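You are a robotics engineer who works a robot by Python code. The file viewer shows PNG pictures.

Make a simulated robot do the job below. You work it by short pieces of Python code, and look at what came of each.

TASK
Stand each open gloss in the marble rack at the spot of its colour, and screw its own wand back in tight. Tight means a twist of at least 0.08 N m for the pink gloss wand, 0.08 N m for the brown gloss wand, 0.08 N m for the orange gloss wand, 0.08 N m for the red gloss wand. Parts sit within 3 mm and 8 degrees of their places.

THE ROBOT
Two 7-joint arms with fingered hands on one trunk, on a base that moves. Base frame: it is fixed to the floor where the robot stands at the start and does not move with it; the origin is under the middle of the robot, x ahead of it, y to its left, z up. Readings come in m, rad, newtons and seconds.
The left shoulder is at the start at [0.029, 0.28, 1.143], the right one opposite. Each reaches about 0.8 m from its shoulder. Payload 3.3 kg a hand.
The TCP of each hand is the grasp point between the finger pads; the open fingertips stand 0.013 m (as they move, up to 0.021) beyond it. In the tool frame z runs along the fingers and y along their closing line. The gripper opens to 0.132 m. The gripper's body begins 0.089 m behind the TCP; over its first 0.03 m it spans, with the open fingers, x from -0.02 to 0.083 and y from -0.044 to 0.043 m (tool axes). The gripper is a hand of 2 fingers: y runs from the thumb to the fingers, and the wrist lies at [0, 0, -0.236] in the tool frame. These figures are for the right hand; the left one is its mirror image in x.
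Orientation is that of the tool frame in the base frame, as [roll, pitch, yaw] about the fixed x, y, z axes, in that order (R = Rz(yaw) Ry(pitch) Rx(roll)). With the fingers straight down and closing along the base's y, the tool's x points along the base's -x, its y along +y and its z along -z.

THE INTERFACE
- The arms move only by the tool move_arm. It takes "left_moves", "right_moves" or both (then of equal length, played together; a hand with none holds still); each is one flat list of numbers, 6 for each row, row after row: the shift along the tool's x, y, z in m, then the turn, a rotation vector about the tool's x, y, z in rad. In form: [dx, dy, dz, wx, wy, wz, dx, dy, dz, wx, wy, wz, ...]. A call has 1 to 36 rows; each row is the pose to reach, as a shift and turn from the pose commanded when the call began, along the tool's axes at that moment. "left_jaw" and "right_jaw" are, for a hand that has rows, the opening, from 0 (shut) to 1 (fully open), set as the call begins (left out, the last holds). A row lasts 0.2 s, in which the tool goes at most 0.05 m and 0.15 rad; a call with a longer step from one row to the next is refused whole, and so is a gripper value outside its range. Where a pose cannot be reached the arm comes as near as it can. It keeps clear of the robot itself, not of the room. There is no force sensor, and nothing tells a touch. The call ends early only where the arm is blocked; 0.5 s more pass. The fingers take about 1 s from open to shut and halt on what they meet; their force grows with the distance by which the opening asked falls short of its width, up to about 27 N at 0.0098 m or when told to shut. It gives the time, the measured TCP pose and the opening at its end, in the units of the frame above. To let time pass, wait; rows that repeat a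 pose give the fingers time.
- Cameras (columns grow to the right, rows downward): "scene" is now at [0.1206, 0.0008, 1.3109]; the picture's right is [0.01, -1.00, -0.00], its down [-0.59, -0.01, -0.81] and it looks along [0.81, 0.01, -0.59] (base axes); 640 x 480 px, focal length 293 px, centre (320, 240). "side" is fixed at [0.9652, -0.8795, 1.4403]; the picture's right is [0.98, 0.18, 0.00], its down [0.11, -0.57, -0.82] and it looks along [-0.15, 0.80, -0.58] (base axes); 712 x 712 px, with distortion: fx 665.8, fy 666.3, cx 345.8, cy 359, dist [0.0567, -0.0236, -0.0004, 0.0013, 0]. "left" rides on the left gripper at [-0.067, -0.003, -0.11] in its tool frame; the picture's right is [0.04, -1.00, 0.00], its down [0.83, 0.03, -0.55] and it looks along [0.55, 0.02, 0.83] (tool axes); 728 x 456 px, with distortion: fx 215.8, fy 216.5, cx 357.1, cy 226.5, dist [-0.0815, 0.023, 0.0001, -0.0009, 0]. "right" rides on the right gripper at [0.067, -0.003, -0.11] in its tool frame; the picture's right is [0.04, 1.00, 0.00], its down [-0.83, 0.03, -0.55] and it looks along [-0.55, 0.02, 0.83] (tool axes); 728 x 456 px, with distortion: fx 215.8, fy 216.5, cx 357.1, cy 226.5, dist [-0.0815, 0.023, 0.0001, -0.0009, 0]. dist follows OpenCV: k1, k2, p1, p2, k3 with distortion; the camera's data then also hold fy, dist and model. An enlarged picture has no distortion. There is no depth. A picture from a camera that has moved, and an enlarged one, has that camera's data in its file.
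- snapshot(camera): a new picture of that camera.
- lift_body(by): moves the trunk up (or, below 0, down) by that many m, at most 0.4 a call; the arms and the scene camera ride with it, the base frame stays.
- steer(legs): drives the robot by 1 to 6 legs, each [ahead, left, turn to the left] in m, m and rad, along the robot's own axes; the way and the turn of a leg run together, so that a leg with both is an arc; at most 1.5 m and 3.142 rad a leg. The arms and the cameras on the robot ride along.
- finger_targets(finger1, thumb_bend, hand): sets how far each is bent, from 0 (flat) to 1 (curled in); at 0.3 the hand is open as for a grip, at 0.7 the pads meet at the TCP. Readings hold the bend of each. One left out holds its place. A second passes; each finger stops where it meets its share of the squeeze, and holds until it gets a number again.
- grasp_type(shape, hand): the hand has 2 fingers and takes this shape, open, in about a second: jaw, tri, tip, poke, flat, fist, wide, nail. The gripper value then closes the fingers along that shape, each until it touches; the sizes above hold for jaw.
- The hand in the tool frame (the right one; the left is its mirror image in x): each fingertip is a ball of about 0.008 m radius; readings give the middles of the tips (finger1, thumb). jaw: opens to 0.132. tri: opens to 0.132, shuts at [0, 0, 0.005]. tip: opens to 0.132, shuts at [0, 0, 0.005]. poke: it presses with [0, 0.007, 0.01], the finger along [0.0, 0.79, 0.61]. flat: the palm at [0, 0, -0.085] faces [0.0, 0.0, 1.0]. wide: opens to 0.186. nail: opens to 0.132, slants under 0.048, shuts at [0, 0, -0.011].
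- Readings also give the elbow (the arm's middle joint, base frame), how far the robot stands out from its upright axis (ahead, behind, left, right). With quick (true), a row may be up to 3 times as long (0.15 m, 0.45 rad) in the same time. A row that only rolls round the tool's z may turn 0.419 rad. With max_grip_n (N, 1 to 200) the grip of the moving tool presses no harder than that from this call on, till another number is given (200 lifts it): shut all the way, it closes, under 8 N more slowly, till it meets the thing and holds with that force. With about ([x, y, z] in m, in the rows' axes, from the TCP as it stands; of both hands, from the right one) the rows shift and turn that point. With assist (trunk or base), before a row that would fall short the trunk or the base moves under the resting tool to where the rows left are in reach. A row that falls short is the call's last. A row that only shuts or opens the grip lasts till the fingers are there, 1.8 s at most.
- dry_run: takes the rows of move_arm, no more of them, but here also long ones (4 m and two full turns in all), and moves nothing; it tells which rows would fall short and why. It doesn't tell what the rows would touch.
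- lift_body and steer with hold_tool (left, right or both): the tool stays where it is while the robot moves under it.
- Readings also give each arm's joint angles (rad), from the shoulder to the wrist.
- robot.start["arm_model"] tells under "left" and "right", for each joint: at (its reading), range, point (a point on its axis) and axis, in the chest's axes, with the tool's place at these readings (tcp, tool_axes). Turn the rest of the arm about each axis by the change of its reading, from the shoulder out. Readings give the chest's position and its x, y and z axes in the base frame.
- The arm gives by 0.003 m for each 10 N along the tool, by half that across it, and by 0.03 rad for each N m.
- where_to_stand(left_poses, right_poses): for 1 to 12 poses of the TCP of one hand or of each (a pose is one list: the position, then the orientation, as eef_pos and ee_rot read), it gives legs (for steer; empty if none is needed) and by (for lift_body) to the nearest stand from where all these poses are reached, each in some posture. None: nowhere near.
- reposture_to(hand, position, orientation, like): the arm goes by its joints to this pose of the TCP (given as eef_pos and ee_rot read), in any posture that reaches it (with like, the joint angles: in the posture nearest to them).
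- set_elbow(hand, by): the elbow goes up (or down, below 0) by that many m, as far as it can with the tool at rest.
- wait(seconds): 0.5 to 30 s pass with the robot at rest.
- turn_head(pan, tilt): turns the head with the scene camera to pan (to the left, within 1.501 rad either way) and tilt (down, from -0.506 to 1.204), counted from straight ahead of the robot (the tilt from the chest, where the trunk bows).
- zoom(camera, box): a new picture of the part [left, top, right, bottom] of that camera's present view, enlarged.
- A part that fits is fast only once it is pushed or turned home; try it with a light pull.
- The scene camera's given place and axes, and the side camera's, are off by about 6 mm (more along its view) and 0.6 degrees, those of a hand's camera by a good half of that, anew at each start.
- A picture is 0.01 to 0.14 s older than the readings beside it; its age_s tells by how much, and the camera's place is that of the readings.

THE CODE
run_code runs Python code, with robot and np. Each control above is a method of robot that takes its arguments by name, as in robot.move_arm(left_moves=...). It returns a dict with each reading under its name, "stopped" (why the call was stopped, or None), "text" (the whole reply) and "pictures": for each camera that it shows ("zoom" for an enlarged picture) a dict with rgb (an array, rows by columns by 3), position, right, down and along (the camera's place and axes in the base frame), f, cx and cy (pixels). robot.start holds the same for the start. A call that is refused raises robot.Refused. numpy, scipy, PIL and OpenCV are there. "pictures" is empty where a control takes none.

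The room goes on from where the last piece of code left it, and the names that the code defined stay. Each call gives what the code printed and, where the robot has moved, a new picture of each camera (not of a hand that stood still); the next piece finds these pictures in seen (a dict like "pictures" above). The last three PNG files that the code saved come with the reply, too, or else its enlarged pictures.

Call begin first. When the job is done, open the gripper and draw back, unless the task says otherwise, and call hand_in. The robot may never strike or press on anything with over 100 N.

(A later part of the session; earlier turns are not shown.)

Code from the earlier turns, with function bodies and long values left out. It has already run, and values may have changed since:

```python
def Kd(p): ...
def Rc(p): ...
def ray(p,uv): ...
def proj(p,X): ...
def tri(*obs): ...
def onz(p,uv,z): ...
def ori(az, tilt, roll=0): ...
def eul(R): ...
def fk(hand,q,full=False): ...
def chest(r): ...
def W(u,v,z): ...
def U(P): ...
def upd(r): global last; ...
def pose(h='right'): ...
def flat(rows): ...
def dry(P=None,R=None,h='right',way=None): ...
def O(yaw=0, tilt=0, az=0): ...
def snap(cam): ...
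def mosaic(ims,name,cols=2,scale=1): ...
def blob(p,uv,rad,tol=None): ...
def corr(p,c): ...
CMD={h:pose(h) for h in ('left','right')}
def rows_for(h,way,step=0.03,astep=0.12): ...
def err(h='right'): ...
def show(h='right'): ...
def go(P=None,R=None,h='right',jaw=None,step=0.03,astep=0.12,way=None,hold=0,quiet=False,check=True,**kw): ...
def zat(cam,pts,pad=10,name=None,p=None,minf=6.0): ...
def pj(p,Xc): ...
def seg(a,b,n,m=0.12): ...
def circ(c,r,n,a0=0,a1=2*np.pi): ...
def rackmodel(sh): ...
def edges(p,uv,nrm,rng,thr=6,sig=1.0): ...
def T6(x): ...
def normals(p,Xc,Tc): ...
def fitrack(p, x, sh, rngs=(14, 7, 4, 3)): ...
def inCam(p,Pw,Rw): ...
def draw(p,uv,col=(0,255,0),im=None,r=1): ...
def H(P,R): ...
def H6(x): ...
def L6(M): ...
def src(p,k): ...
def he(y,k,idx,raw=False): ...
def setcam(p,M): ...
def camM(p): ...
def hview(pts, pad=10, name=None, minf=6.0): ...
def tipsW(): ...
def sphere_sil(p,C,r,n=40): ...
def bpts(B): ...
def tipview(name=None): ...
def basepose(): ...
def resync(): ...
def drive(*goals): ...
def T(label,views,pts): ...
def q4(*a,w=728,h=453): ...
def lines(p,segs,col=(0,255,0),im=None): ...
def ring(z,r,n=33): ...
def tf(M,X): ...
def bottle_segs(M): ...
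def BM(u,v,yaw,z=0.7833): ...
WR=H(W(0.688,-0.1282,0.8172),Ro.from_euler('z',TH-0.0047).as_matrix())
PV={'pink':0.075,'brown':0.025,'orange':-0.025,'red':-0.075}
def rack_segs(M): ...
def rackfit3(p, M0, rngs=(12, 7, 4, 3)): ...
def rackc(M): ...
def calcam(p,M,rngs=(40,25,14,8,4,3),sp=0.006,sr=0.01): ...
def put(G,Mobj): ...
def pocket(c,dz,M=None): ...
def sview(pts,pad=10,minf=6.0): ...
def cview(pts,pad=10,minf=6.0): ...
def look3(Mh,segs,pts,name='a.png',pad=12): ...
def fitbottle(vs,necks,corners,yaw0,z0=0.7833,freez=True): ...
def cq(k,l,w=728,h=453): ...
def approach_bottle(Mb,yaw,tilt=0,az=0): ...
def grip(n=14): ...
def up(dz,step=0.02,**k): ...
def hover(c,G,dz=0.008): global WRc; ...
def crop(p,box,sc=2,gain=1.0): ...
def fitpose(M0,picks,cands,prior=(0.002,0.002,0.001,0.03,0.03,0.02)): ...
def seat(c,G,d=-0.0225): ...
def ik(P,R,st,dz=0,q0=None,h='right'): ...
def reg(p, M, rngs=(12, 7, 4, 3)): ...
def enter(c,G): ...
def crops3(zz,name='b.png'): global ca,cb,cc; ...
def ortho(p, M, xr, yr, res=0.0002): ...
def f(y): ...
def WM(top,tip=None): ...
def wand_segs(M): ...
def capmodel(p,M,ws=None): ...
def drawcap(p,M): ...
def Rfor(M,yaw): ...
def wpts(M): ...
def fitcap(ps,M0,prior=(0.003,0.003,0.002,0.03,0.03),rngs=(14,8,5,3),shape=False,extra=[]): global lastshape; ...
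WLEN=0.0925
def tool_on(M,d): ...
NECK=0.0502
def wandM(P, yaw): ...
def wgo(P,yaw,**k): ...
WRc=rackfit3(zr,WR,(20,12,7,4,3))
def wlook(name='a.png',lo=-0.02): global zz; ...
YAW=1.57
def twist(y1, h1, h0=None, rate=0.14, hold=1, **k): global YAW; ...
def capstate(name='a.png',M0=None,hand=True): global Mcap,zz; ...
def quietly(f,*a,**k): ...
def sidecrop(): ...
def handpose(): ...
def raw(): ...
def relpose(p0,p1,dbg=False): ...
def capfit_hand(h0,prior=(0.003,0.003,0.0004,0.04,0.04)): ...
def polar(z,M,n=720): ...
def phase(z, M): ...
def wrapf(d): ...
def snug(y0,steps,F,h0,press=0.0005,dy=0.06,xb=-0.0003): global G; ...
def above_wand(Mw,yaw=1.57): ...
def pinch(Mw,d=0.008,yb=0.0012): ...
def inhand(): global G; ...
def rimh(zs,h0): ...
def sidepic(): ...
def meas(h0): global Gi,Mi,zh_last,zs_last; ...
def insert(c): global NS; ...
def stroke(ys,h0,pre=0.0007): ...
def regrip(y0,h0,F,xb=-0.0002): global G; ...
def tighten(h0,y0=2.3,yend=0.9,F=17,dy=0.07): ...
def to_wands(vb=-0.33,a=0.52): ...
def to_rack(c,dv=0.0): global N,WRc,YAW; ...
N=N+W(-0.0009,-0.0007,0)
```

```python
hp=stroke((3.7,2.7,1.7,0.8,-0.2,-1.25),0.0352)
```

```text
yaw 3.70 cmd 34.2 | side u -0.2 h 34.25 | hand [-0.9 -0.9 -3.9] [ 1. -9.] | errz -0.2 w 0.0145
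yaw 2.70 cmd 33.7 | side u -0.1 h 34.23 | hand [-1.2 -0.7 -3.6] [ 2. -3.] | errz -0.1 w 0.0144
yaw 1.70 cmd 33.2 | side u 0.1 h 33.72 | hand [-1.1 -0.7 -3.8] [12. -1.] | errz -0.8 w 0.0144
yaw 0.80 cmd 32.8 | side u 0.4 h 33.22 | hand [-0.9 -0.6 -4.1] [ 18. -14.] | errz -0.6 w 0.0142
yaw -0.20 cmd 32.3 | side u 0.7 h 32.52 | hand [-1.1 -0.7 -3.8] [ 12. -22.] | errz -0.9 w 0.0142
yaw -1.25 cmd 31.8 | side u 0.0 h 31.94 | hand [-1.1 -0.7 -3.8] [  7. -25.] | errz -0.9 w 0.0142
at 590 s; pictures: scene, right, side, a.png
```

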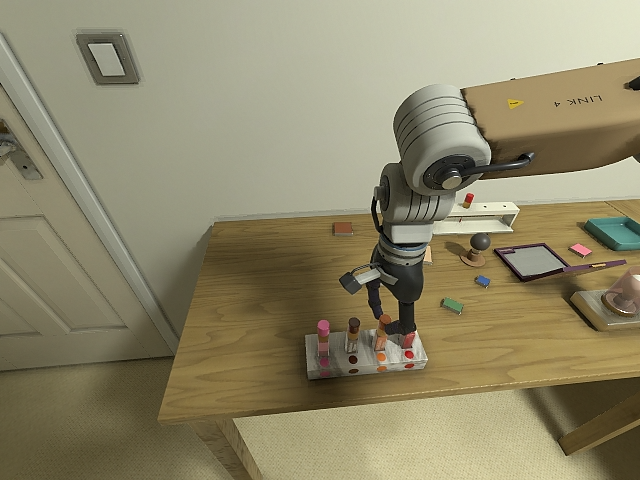

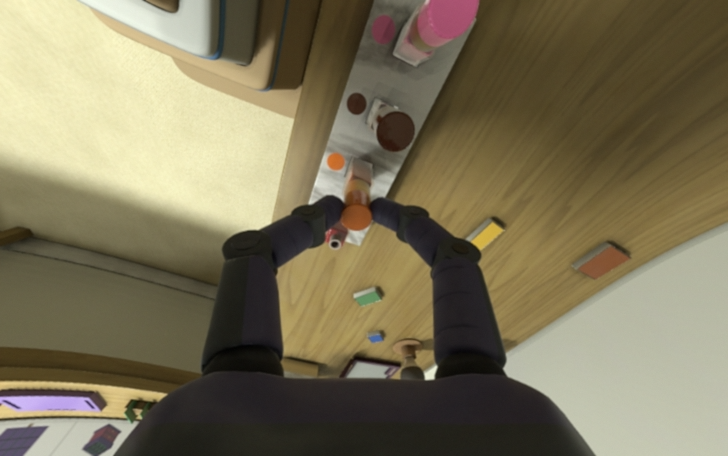

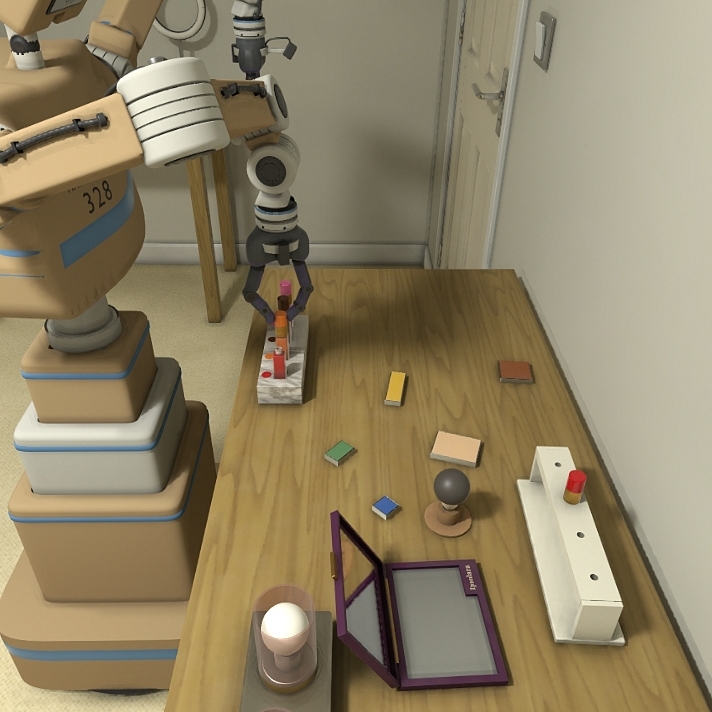

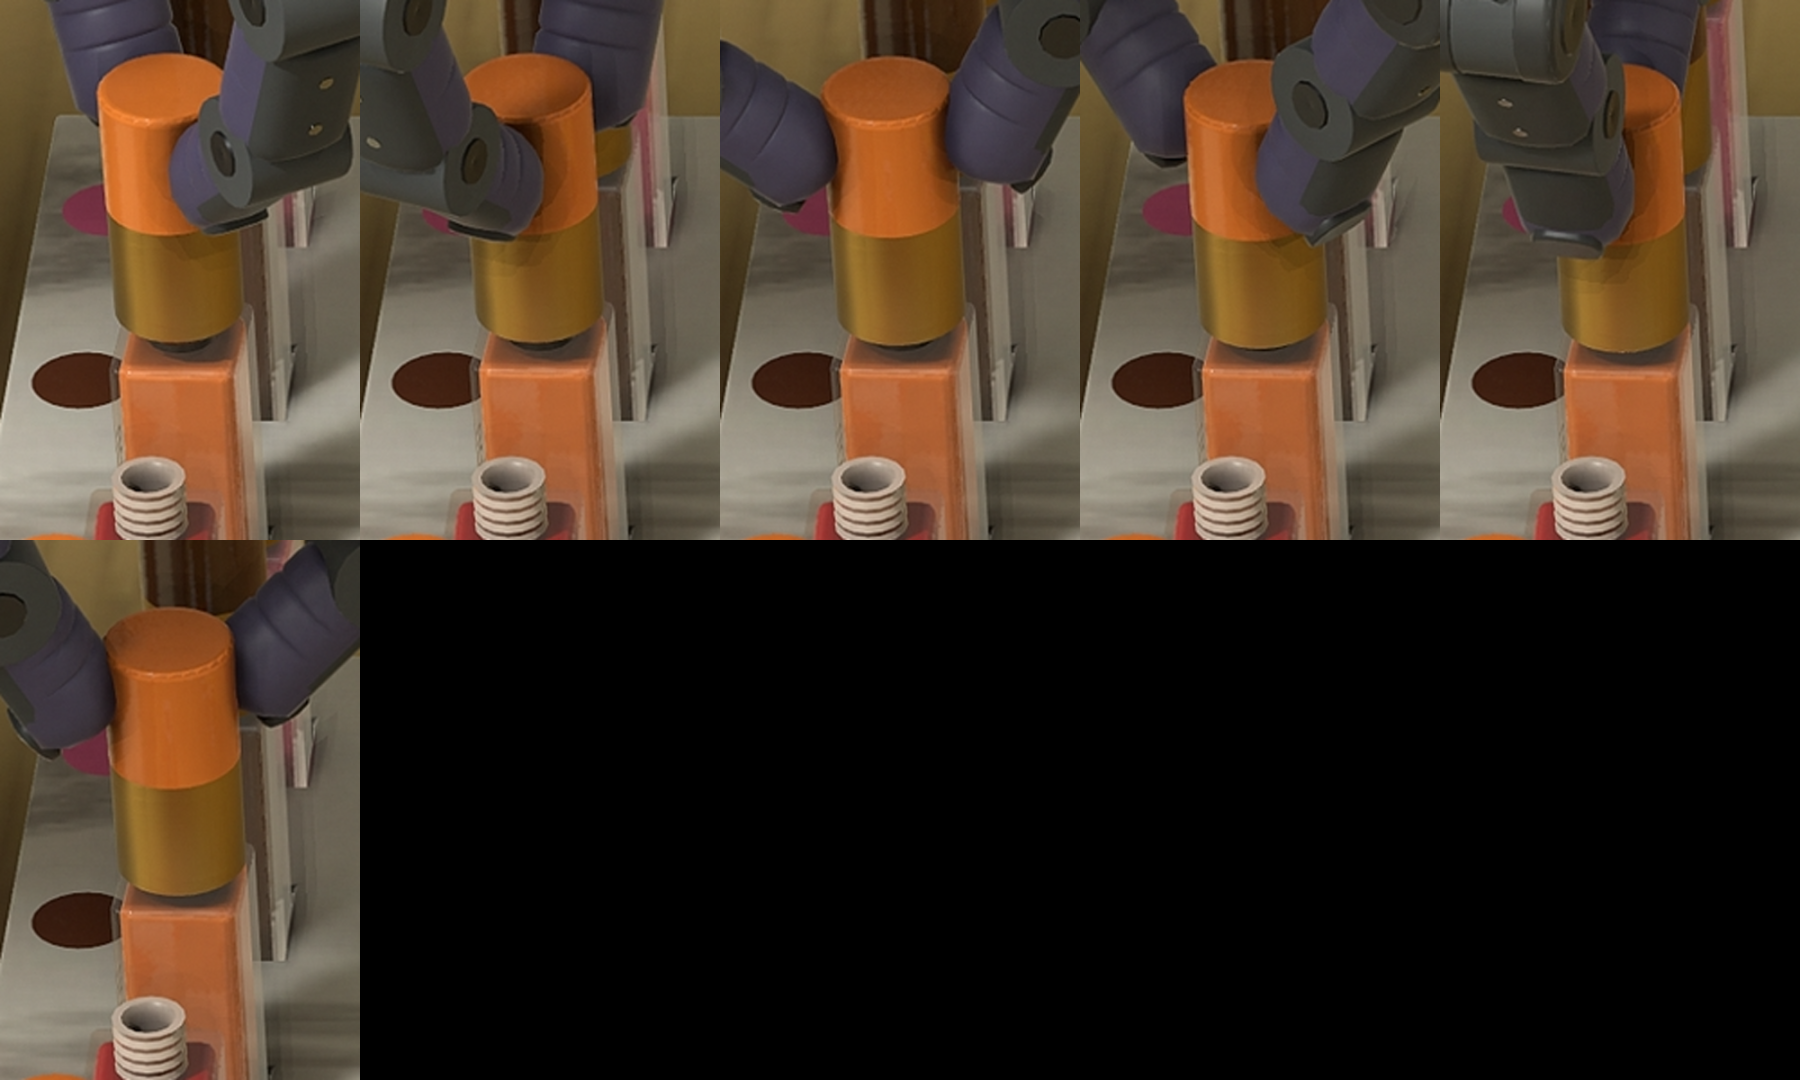

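```python
regrip(4.45,0.0325,10); hp=stroke((3.7,2.9,2.3,1.8),0.0325,pre=0.0004)
```

```text
open: cap in hand [ 1.59  0.69 -3.54]
yaw 4.45 cmd 32.5 | side u -0.3 h 32.69 | hand [ 0.2  0.2 -3.6] [ -2. -10.] | errz -1.1 w 0.0128
yaw 3.70 cmd 31.7 | side u 0.7 h 31.98 | hand [ 0.2  0.  -3.5] [7. 1.] | errz -1.6 w 0.0128
yaw 2.90 cmd 31.4 | side u 0.9 h 31.23 | hand [ 0.3  0.2 -3.8] [19. 11.] | errz -1.8 w 0.0128
yaw 2.30 cmd 31.1 | side u 1.0 h 30.83 | hand [ 0.1  0.5 -3.2] [21. 11.] | errz -1.7 w 0.0128
yaw 1.80 cmd 30.8 | side u 0.8 h 30.70 | hand [ 0.4  0.4 -3.9] [21.  3.] | errz -1.7 w 0.0128
at 613 s; pictures: scene, right, side, a.png
```

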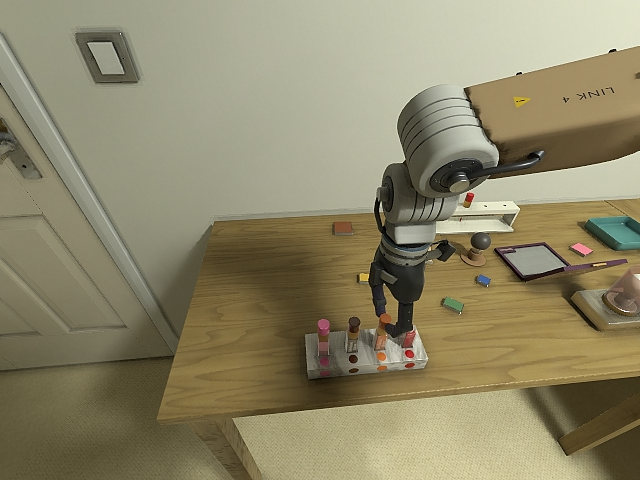

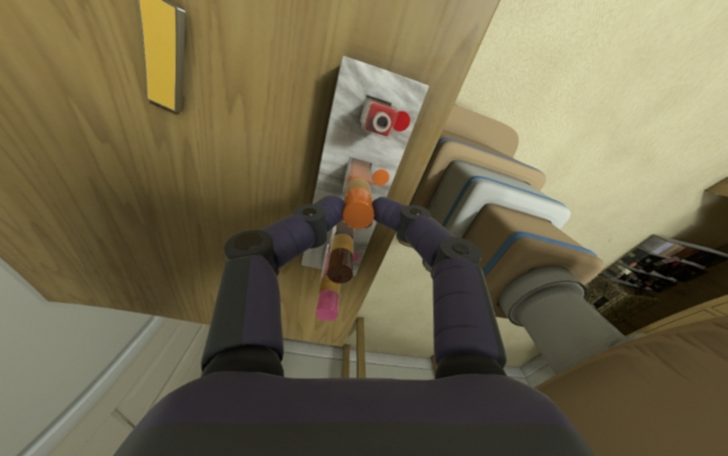

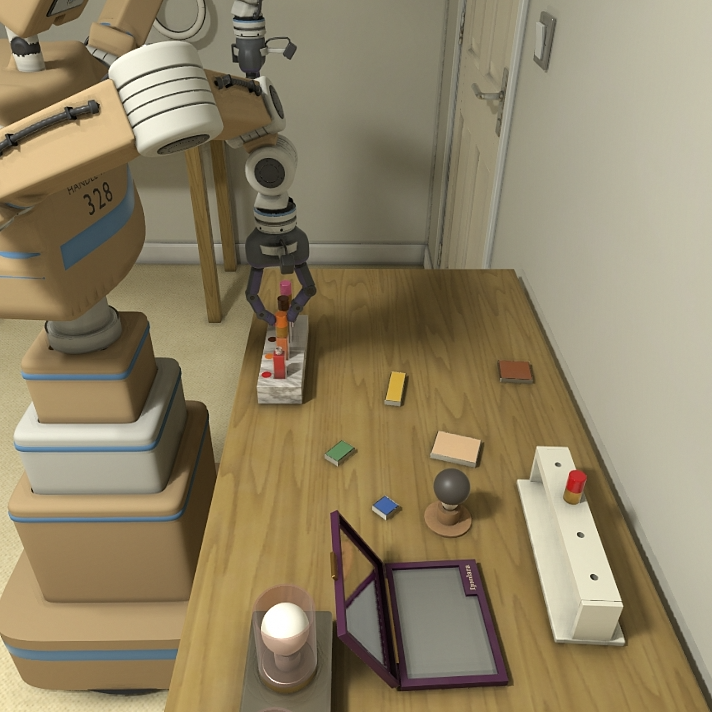

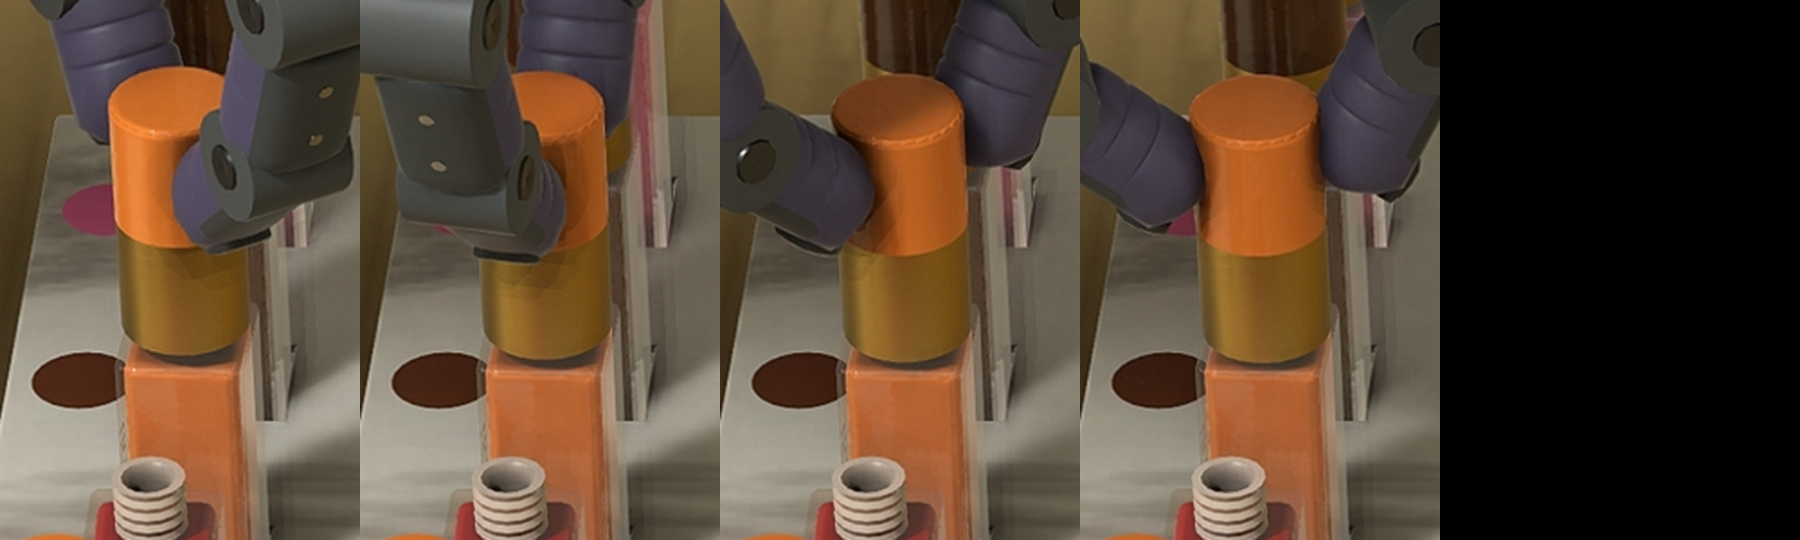

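```python
go(jaw=0.23,hold=2,quiet=True)
N=N+W(-0.0003,0.0008,0)
tq=tighten(0.0312,y0=2.35,yend=0.75,F=12)
```

```text
open: cap in hand [ 0.58  0.49 -3.4 ]
yaw 2.35 cmd 31.2 | side u 0.1 h 31.35 | hand [ 0.2  0.7 -3.3] [1. 5.] | errz -1.5 w 0.014
 yaw 2.28 cap -0.066 (amp 15.5) x 0.53
 yaw 2.21 cap -0.070 (amp 13.7) x 0.49
 yaw 2.14 cap -0.075 (amp 13.1) x 0.54
 yaw 2.07 cap -0.087 (amp 13.4) x 0.52
 yaw 2.00 cap -0.066 (amp 13.2) x 0.52
 yaw 1.93 cap -0.055 (amp 13.8) x 0.50
 yaw 1.86 cap -0.073 (amp 13.7) x 0.49
 yaw 1.79 cap -0.057 (amp 14.2) x 0.46
 yaw 1.72 cap -0.069 (amp 13.7) x 0.60
 yaw 1.65 cap -0.081 (amp 12.6) x 0.50
 yaw 1.58 cap -0.060 (amp 13.8) x 0.53
 yaw 1.51 cap -0.056 (amp 13.6) x 0.57
 yaw 1.44 cap -0.061 (amp 13.8) x 0.57
 yaw 1.37 cap -0.048 (amp 13.1) x 0.60
 yaw 1.30 cap -0.051 (amp 13.1) x 0.62
 yaw 1.23 cap -0.046 (amp 13.3) x 0.74
 yaw 1.16 cap -0.025 (amp 13.7) x 0.76
 yaw 1.09 cap -0.009 (amp 14.0) x 1.42
 yaw 1.02 cap -0.007 (amp 13.3) x 1.87
slip cap turned -1.06; on release 0.010
spring-back mm,mrad [-0.04 -0.06 -0.06 -0.03 -0.01 -2.88] 0.091 => twist about 0.096 N m
yaw 1.02 cmd 30.1 | side u 0.3 h 30.66 | hand [ 1.7  0.3 -4.3] [14. -2.] | errz -0.8 w 0.0313
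at 640 s; pictures: scene, right, side, b.png, a.png
```

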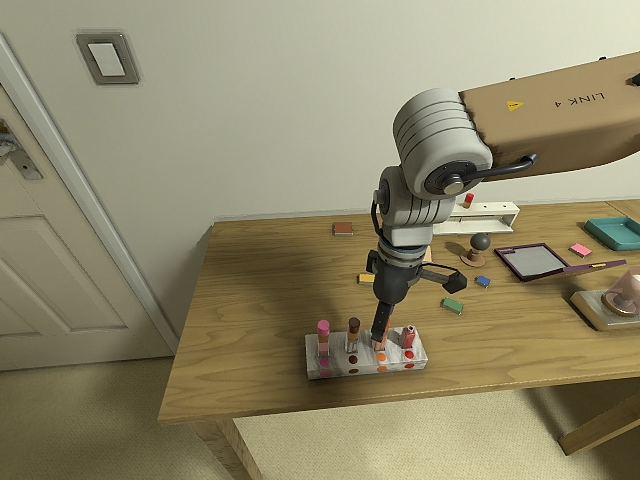

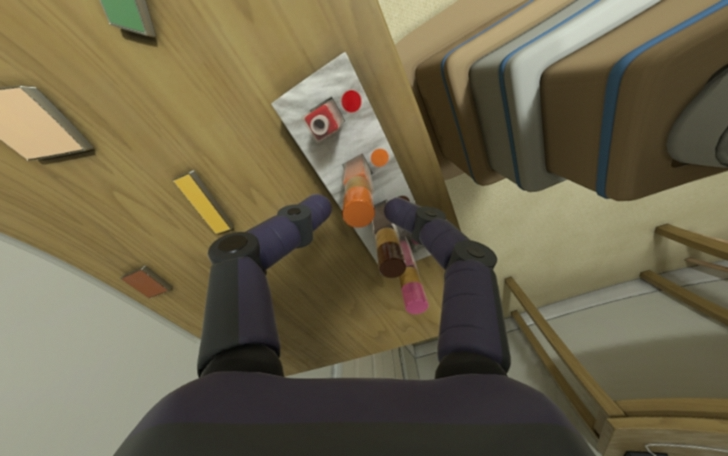

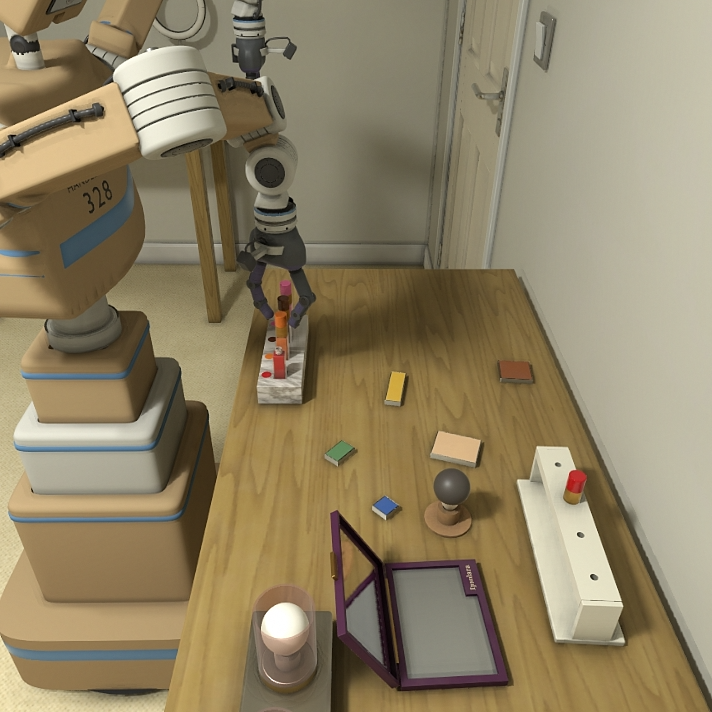

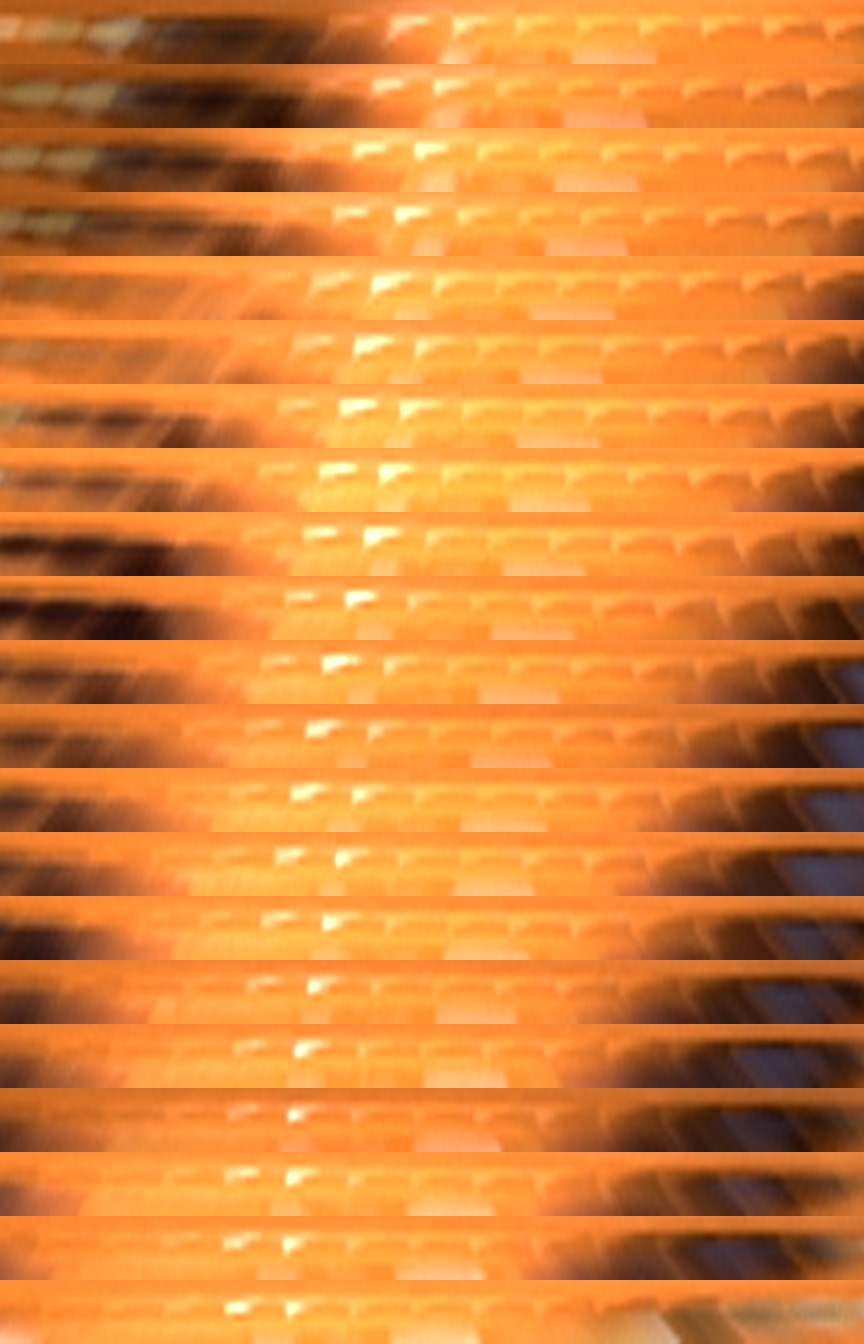

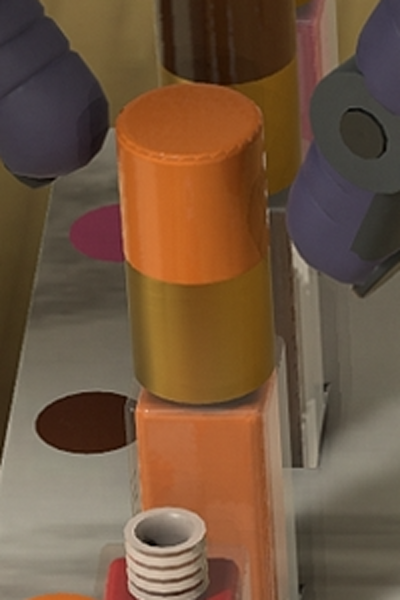

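```python
tq=tighten(0.0306,y0=2.0,yend=1.2,F=17,dy=0.06)
```

```text
open: cap in hand [ 1.29  1.19 -3.45]
yaw 2.00 cmd 30.6 | side u 0.4 h 30.14 | hand [ 0.2  0.7 -3.8] [7. 4.] | errz -0.9 w 0.0137
 yaw 1.94 cap -0.032 (amp 14.7) x 0.31
 yaw 1.88 cap -0.007 (amp 13.6) x 0.28
 yaw 1.82 cap -0.052 (amp 13.5) x 0.32
 yaw 1.76 cap -0.051 (amp 14.7) x 0.31
 yaw 1.70 cap -0.043 (amp 13.6) x 0.27
 yaw 1.64 cap -0.004 (amp 14.1) x 0.30
 yaw 1.58 cap -0.009 (amp 13.6) x 0.30
slip cap turned -0.20; on release 0.055
spring-back mm,mrad [ 0.07  0.03 -0.12 -0.93  1.01 -9.11] 0.099 => twist about 0.304 N m
yaw 1.58 cmd 30.0 | side u 0.4 h 30.41 | hand [ 0.6  0.6 -3.9] [9. 0.] | errz -3.0 w 0.0322
at 655 s; pictures: scene, right, side, b.png, a.png
```

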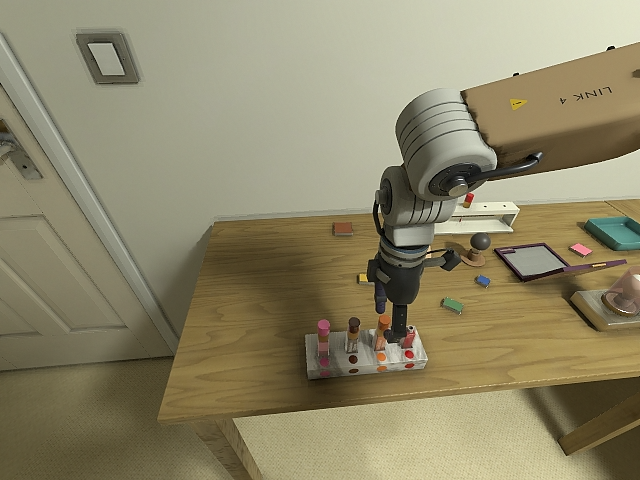

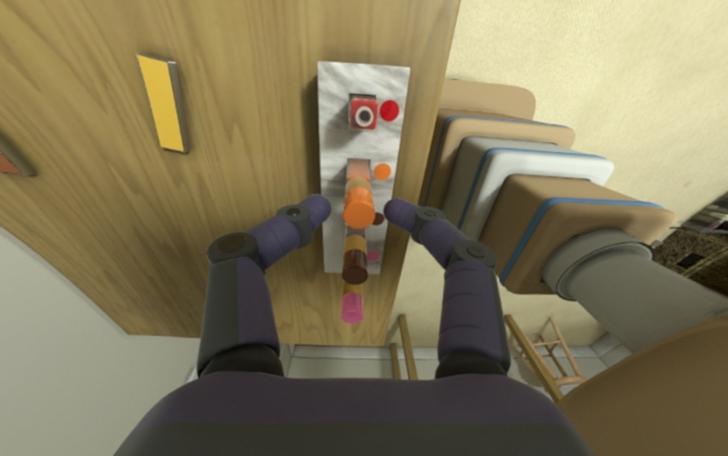

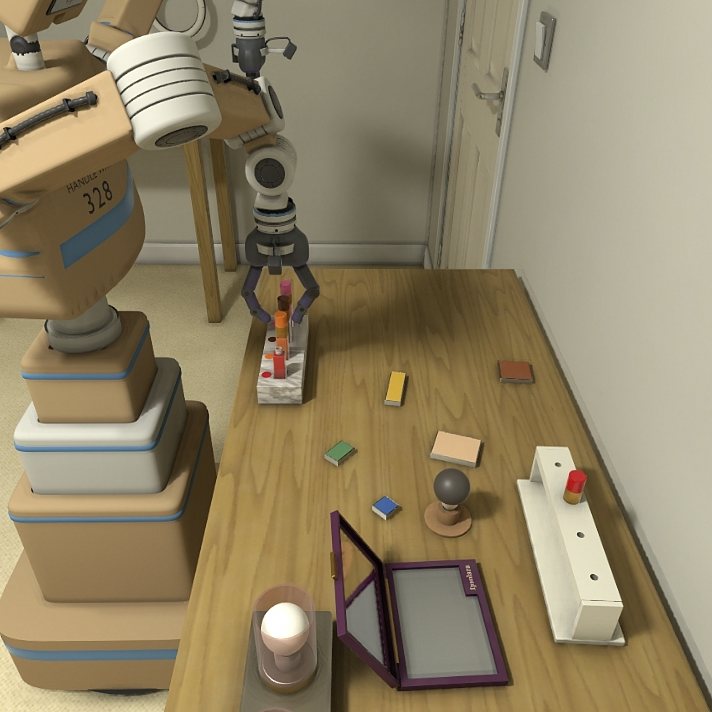

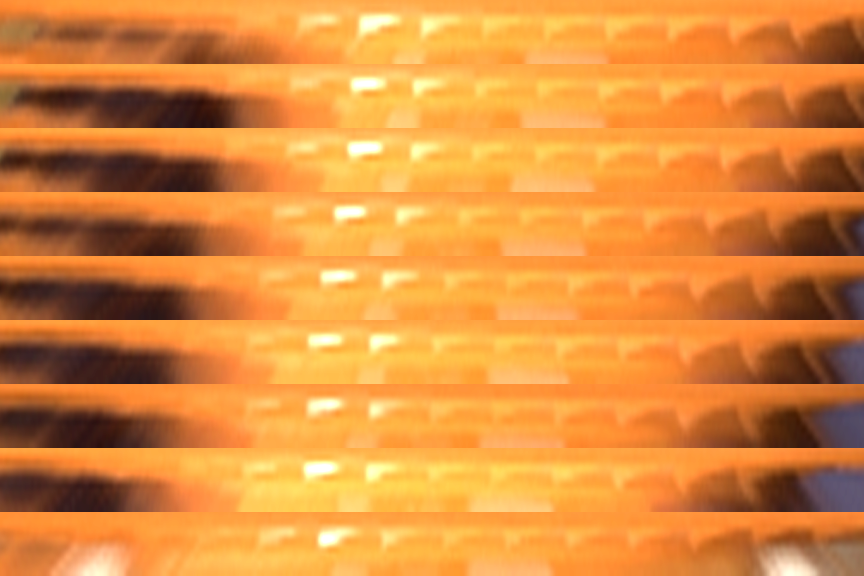

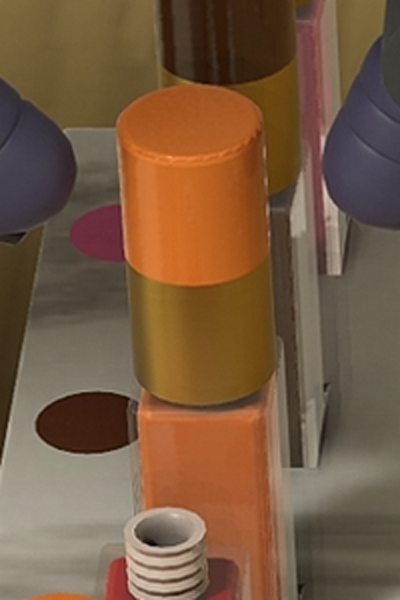

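```python
to_wands(-0.33,0.52); print(basepose())
Mw=above_wand(WM(W(1.053,-0.489,0.8892)))
```

```text
right cmd [ 0.6885 -0.1545  0.985 ] err mm [0.5 2.3 0.3] mrad [1. 2. 1.] w 0.0322 q [2.304, 0.239, -1.957, 1.761, -1.239, 0.616, -0.08]
right cmd [ 0.6744 -0.2607  0.99  ] err mm [1.1 0.6 0. ] mrad [-2. -1. -2.] w 0.0357 q [2.407, 0.553, -2.065, 1.967, -1.283, 0.588, 0.14]
base [ 0.4596 -0.3264] 0.5171529588286741
right cmd [ 0.8981 -0.3661  0.99  ] err mm [-0.5  0.7 -0.7] mrad [-2.  0.  0.] w 0.0357 q [2.405, 0.553, -2.065, 1.967, -1.283, 0.588, 0.138]
(array([ 0.5116, -0.2368]), np.float64(0.701152958828674))
right cmd [ 1.053  -0.489   0.9392] err mm [-1.1 -0.7 -1.1] mrad [1. 5. 2.] w 0.0357 q [2.307, 0.707, -2.466, 1.417, -1.257, 0.562, -0.489]
right cmd [ 1.053  -0.489   0.9192] err mm [ 0.5 -1.  -1.9] mrad [1. 3. 2.] w 0.0357 q [2.243, 0.737, -2.409, 1.421, -1.26, 0.501, -0.483]
cap fit [ 1.61 -0.53 -0.18  4.86 -1.6   0.   -0.   -0.  ] res 0.35
right cmd [ 1.0546 -0.4896  0.905 ] err mm [ 0.2 -0.1 -1.8] mrad [1. 3. 2.] w 0.0357 q [2.206, 0.745, -2.405, 1.421, -1.232, 0.478, -0.476]
cap fit [ 0.02 -0.17 -0.07  1.56 -1.39  0.   -0.    0.  ] res 0.53
[ 0.0897 -0.0458 16.0739] [ 1.0546 -0.4897  0.8889] [-0.003  -0.0064  1.    ]
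at 670 s; pictures: scene, right, left, side, a.png
```

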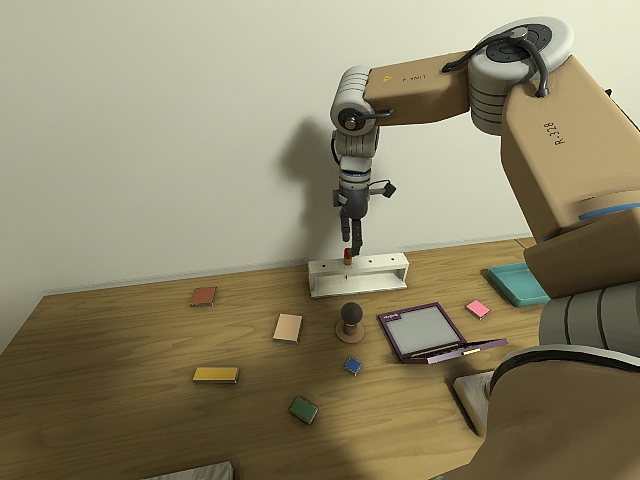

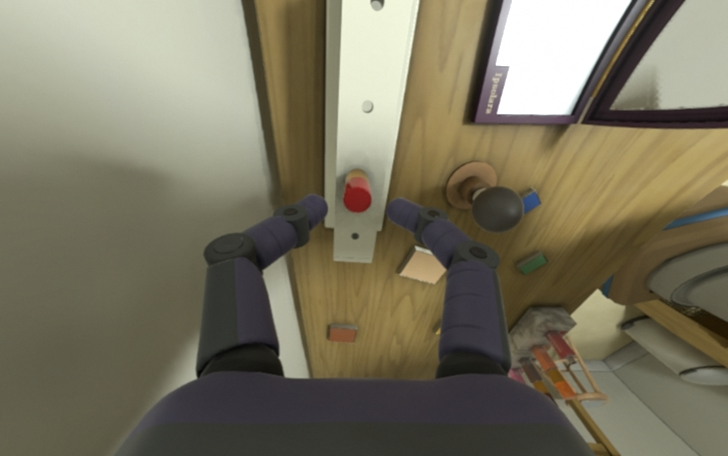

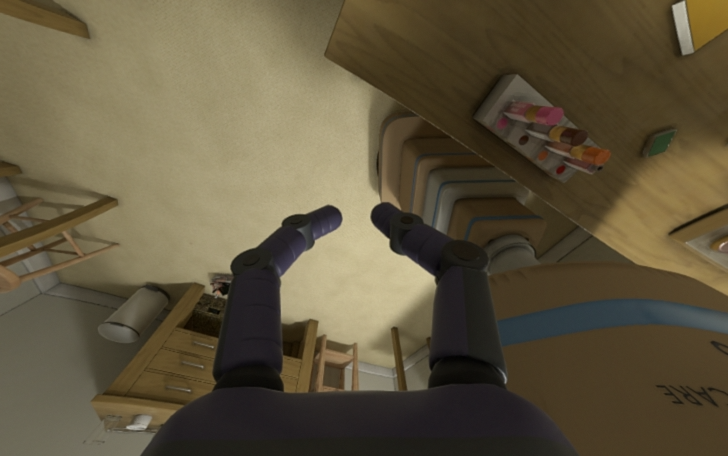

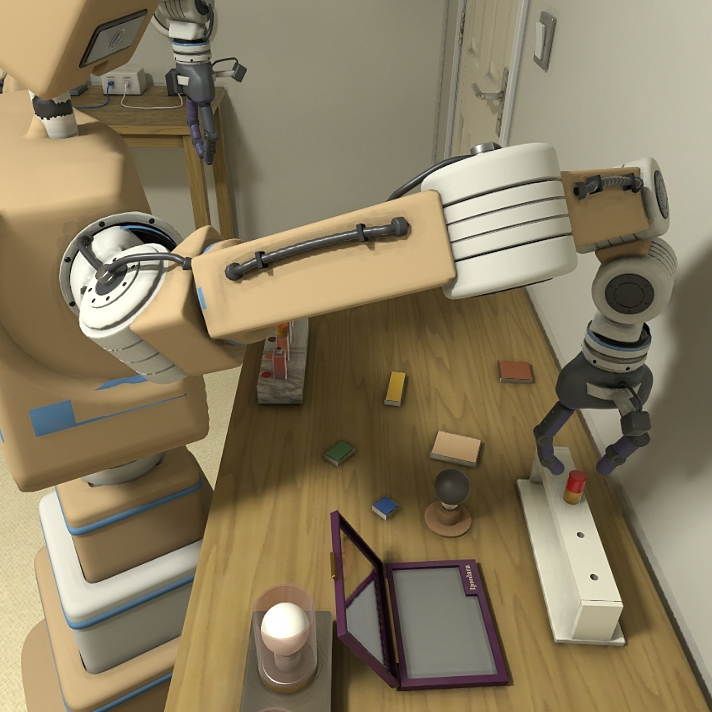

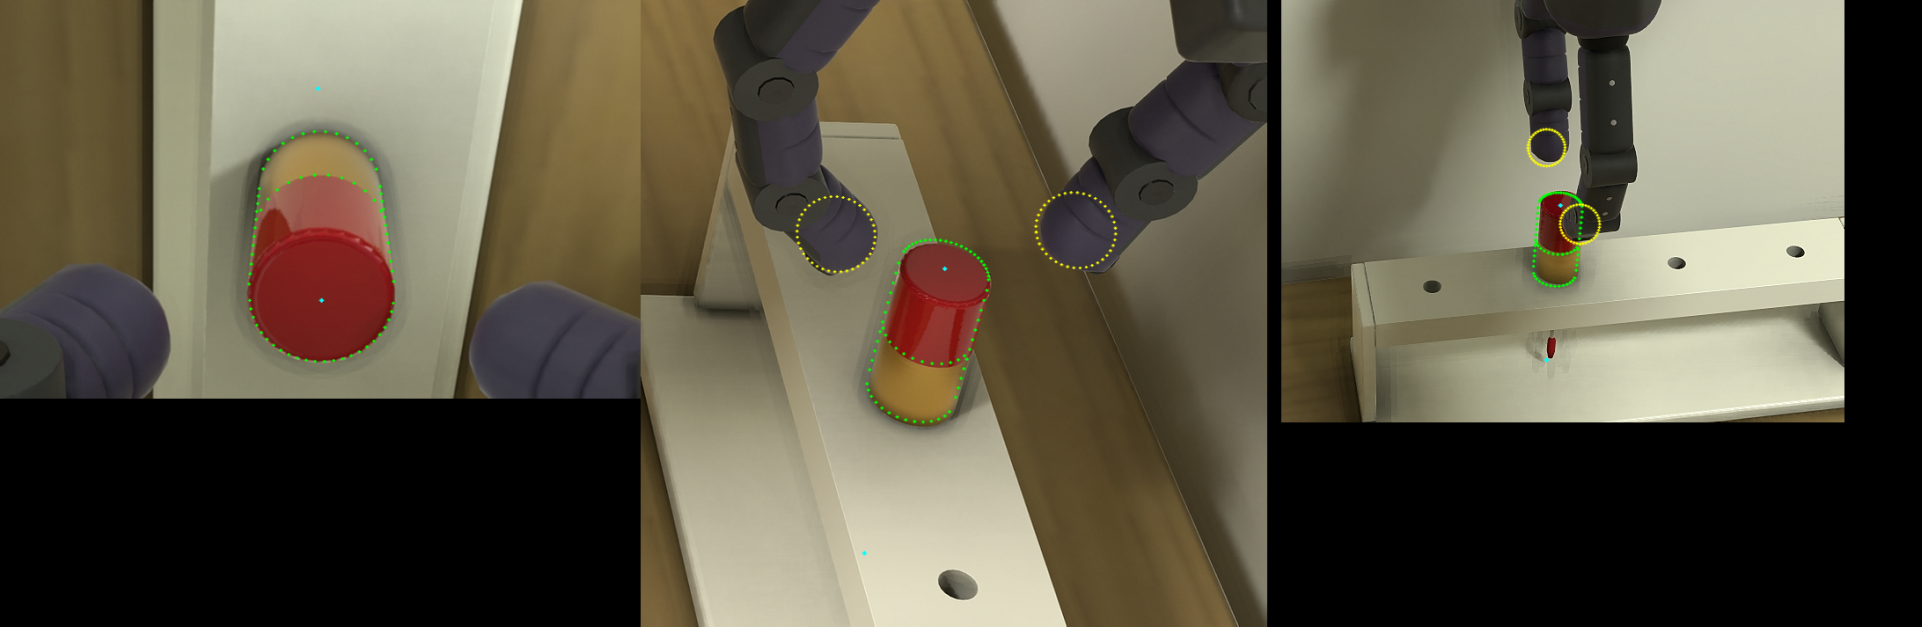

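```python
G=pinch(Mw,yb=0.0004)
```

```text
right cmd [ 1.055  -0.4897  0.8859] err mm [-0.2  0.5 -1.4] mrad [1. 3. 2.] w 0.0357 q [2.14, 0.764, -2.354, 1.412, -1.232, 0.428, -0.482]
cap fit [-0.33 -0.43 -0.16  1.86  1.52 -0.   -0.    0.  ] res 0.46
[ 0.4447  0.7399 -2.8346]
0.0136 [[-0.0003, 0.0156, 0.0059], [0.0001, -0.0158, 0.0051]]
cap fit [ 0.85  0.    0.12  4.27 19.47  0.   -0.   -0.  ] res 0.46
[ 0.4446 -0.1096 -2.9577] [ 0.0125 -0.018  -0.9998]
at 674 s; pictures: scene, right, side, a.png
```

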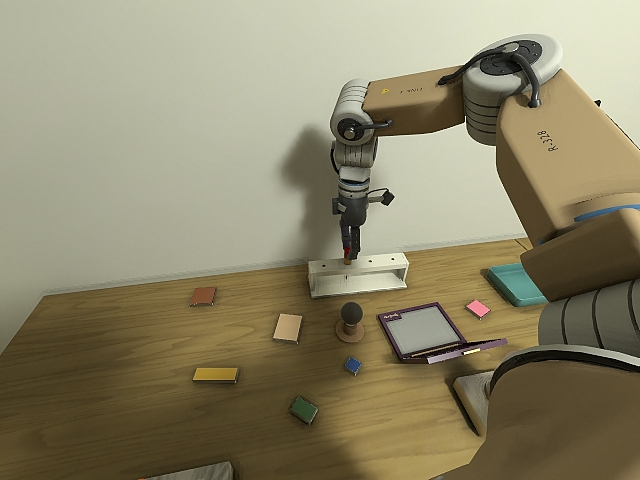

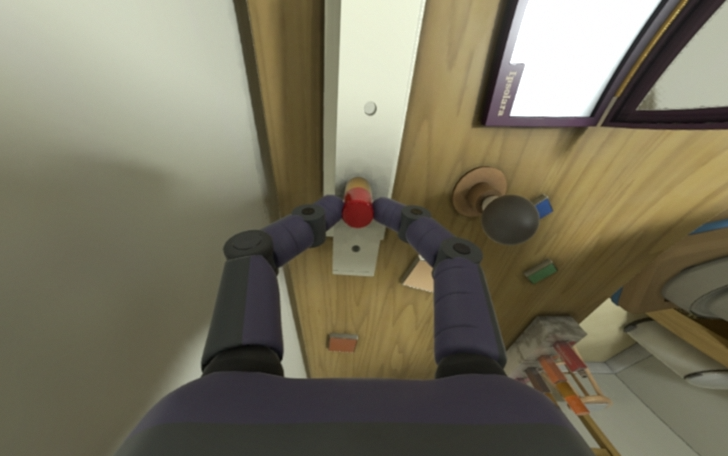

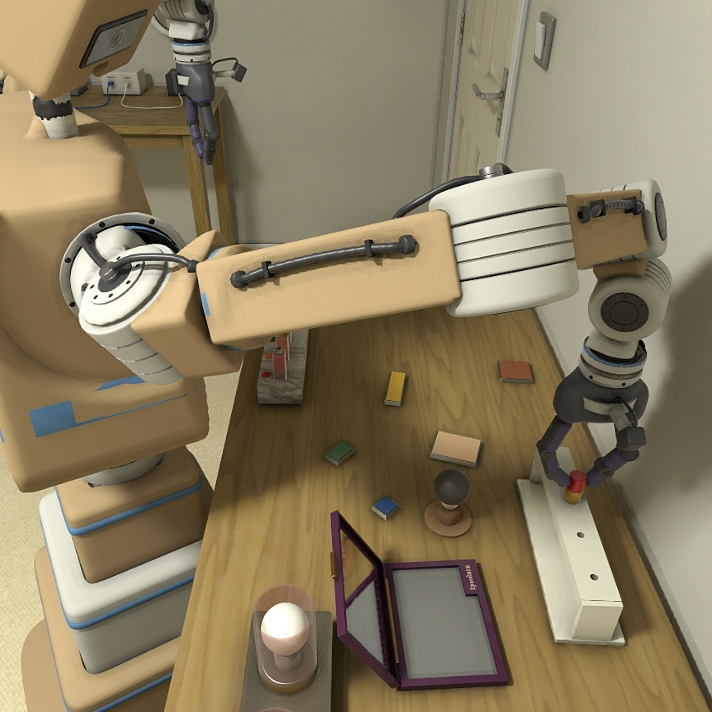

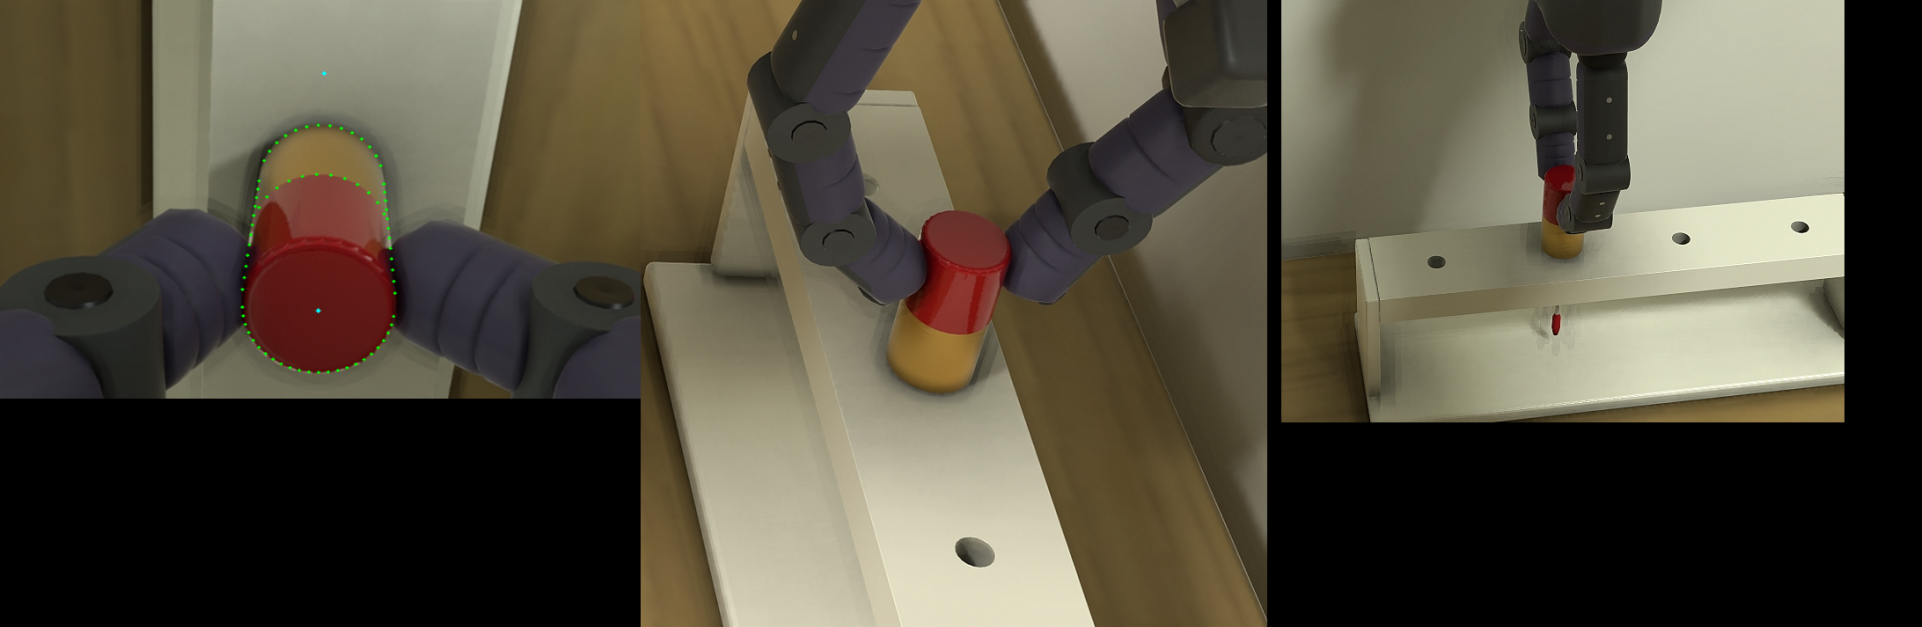

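```python
up(0.015,0.004); im1=inhand()
up(0.03,0.006); im2=inhand()
up(0.035,0.006,hold=1); go(jaw=0.0,max_grip_n=10,quiet=True); upd(robot.wait(seconds=0.5)); im3=inhand()
Mh=H(*CMD['right'])@G; pts=np.vstack([tipsW(),tf(Mh,[0,0,-0.11])])
mosaic([im3,drawcap(sview(pts),Mh),drawcap(cview(pts),Mh)],'a.png',3,0.88)
```

```text
right cmd [ 1.055  -0.4897  0.9009] err mm [-0.2  0.3 -0.4] mrad [ 1.  3. -0.] w 0.0136 q [2.175, 0.759, -2.353, 1.407, -1.265, 0.45, -0.494]
cap fit [-0.02  0.12 -0.15 -5.85 -2.65 -0.   -0.    0.  ] res 0.41
in hand [ 0.3189 -0.0883 -2.8068] [ 0.0067 -0.0153 -0.9999]
right cmd [ 1.055  -0.4897  0.9309] err mm [ 0.6  1.4 -0.1] mrad [-1.  1.  3.] w 0.0136 q [2.236, 0.737, -2.353, 1.379, -1.332, 0.499, -0.531]
cap fit [ 0.02 -0.08  0.19  1.29  2.59  0.    0.   -0.  ] res 0.26
in hand [ 0.4034 -0.1148 -2.9998] [ 0.008  -0.0179 -0.9998]
right cmd [ 1.055  -0.4897  0.9659] err mm [-0.3  1.1 -0.7] mrad [-2.  3.  1.] w 0.0136 q [2.304, 0.7, -2.361, 1.325, -1.41, 0.564, -0.59]
cap fit [ -0.36  -0.03   0.4    0.5  -23.86   0.     0.    -0.  ] res 0.21
in hand [ 0.4354  0.2364 -3.4104] [ 0.0085  0.0059 -0.9999]
at 680 s; pictures: scene, right, side, a.png
```

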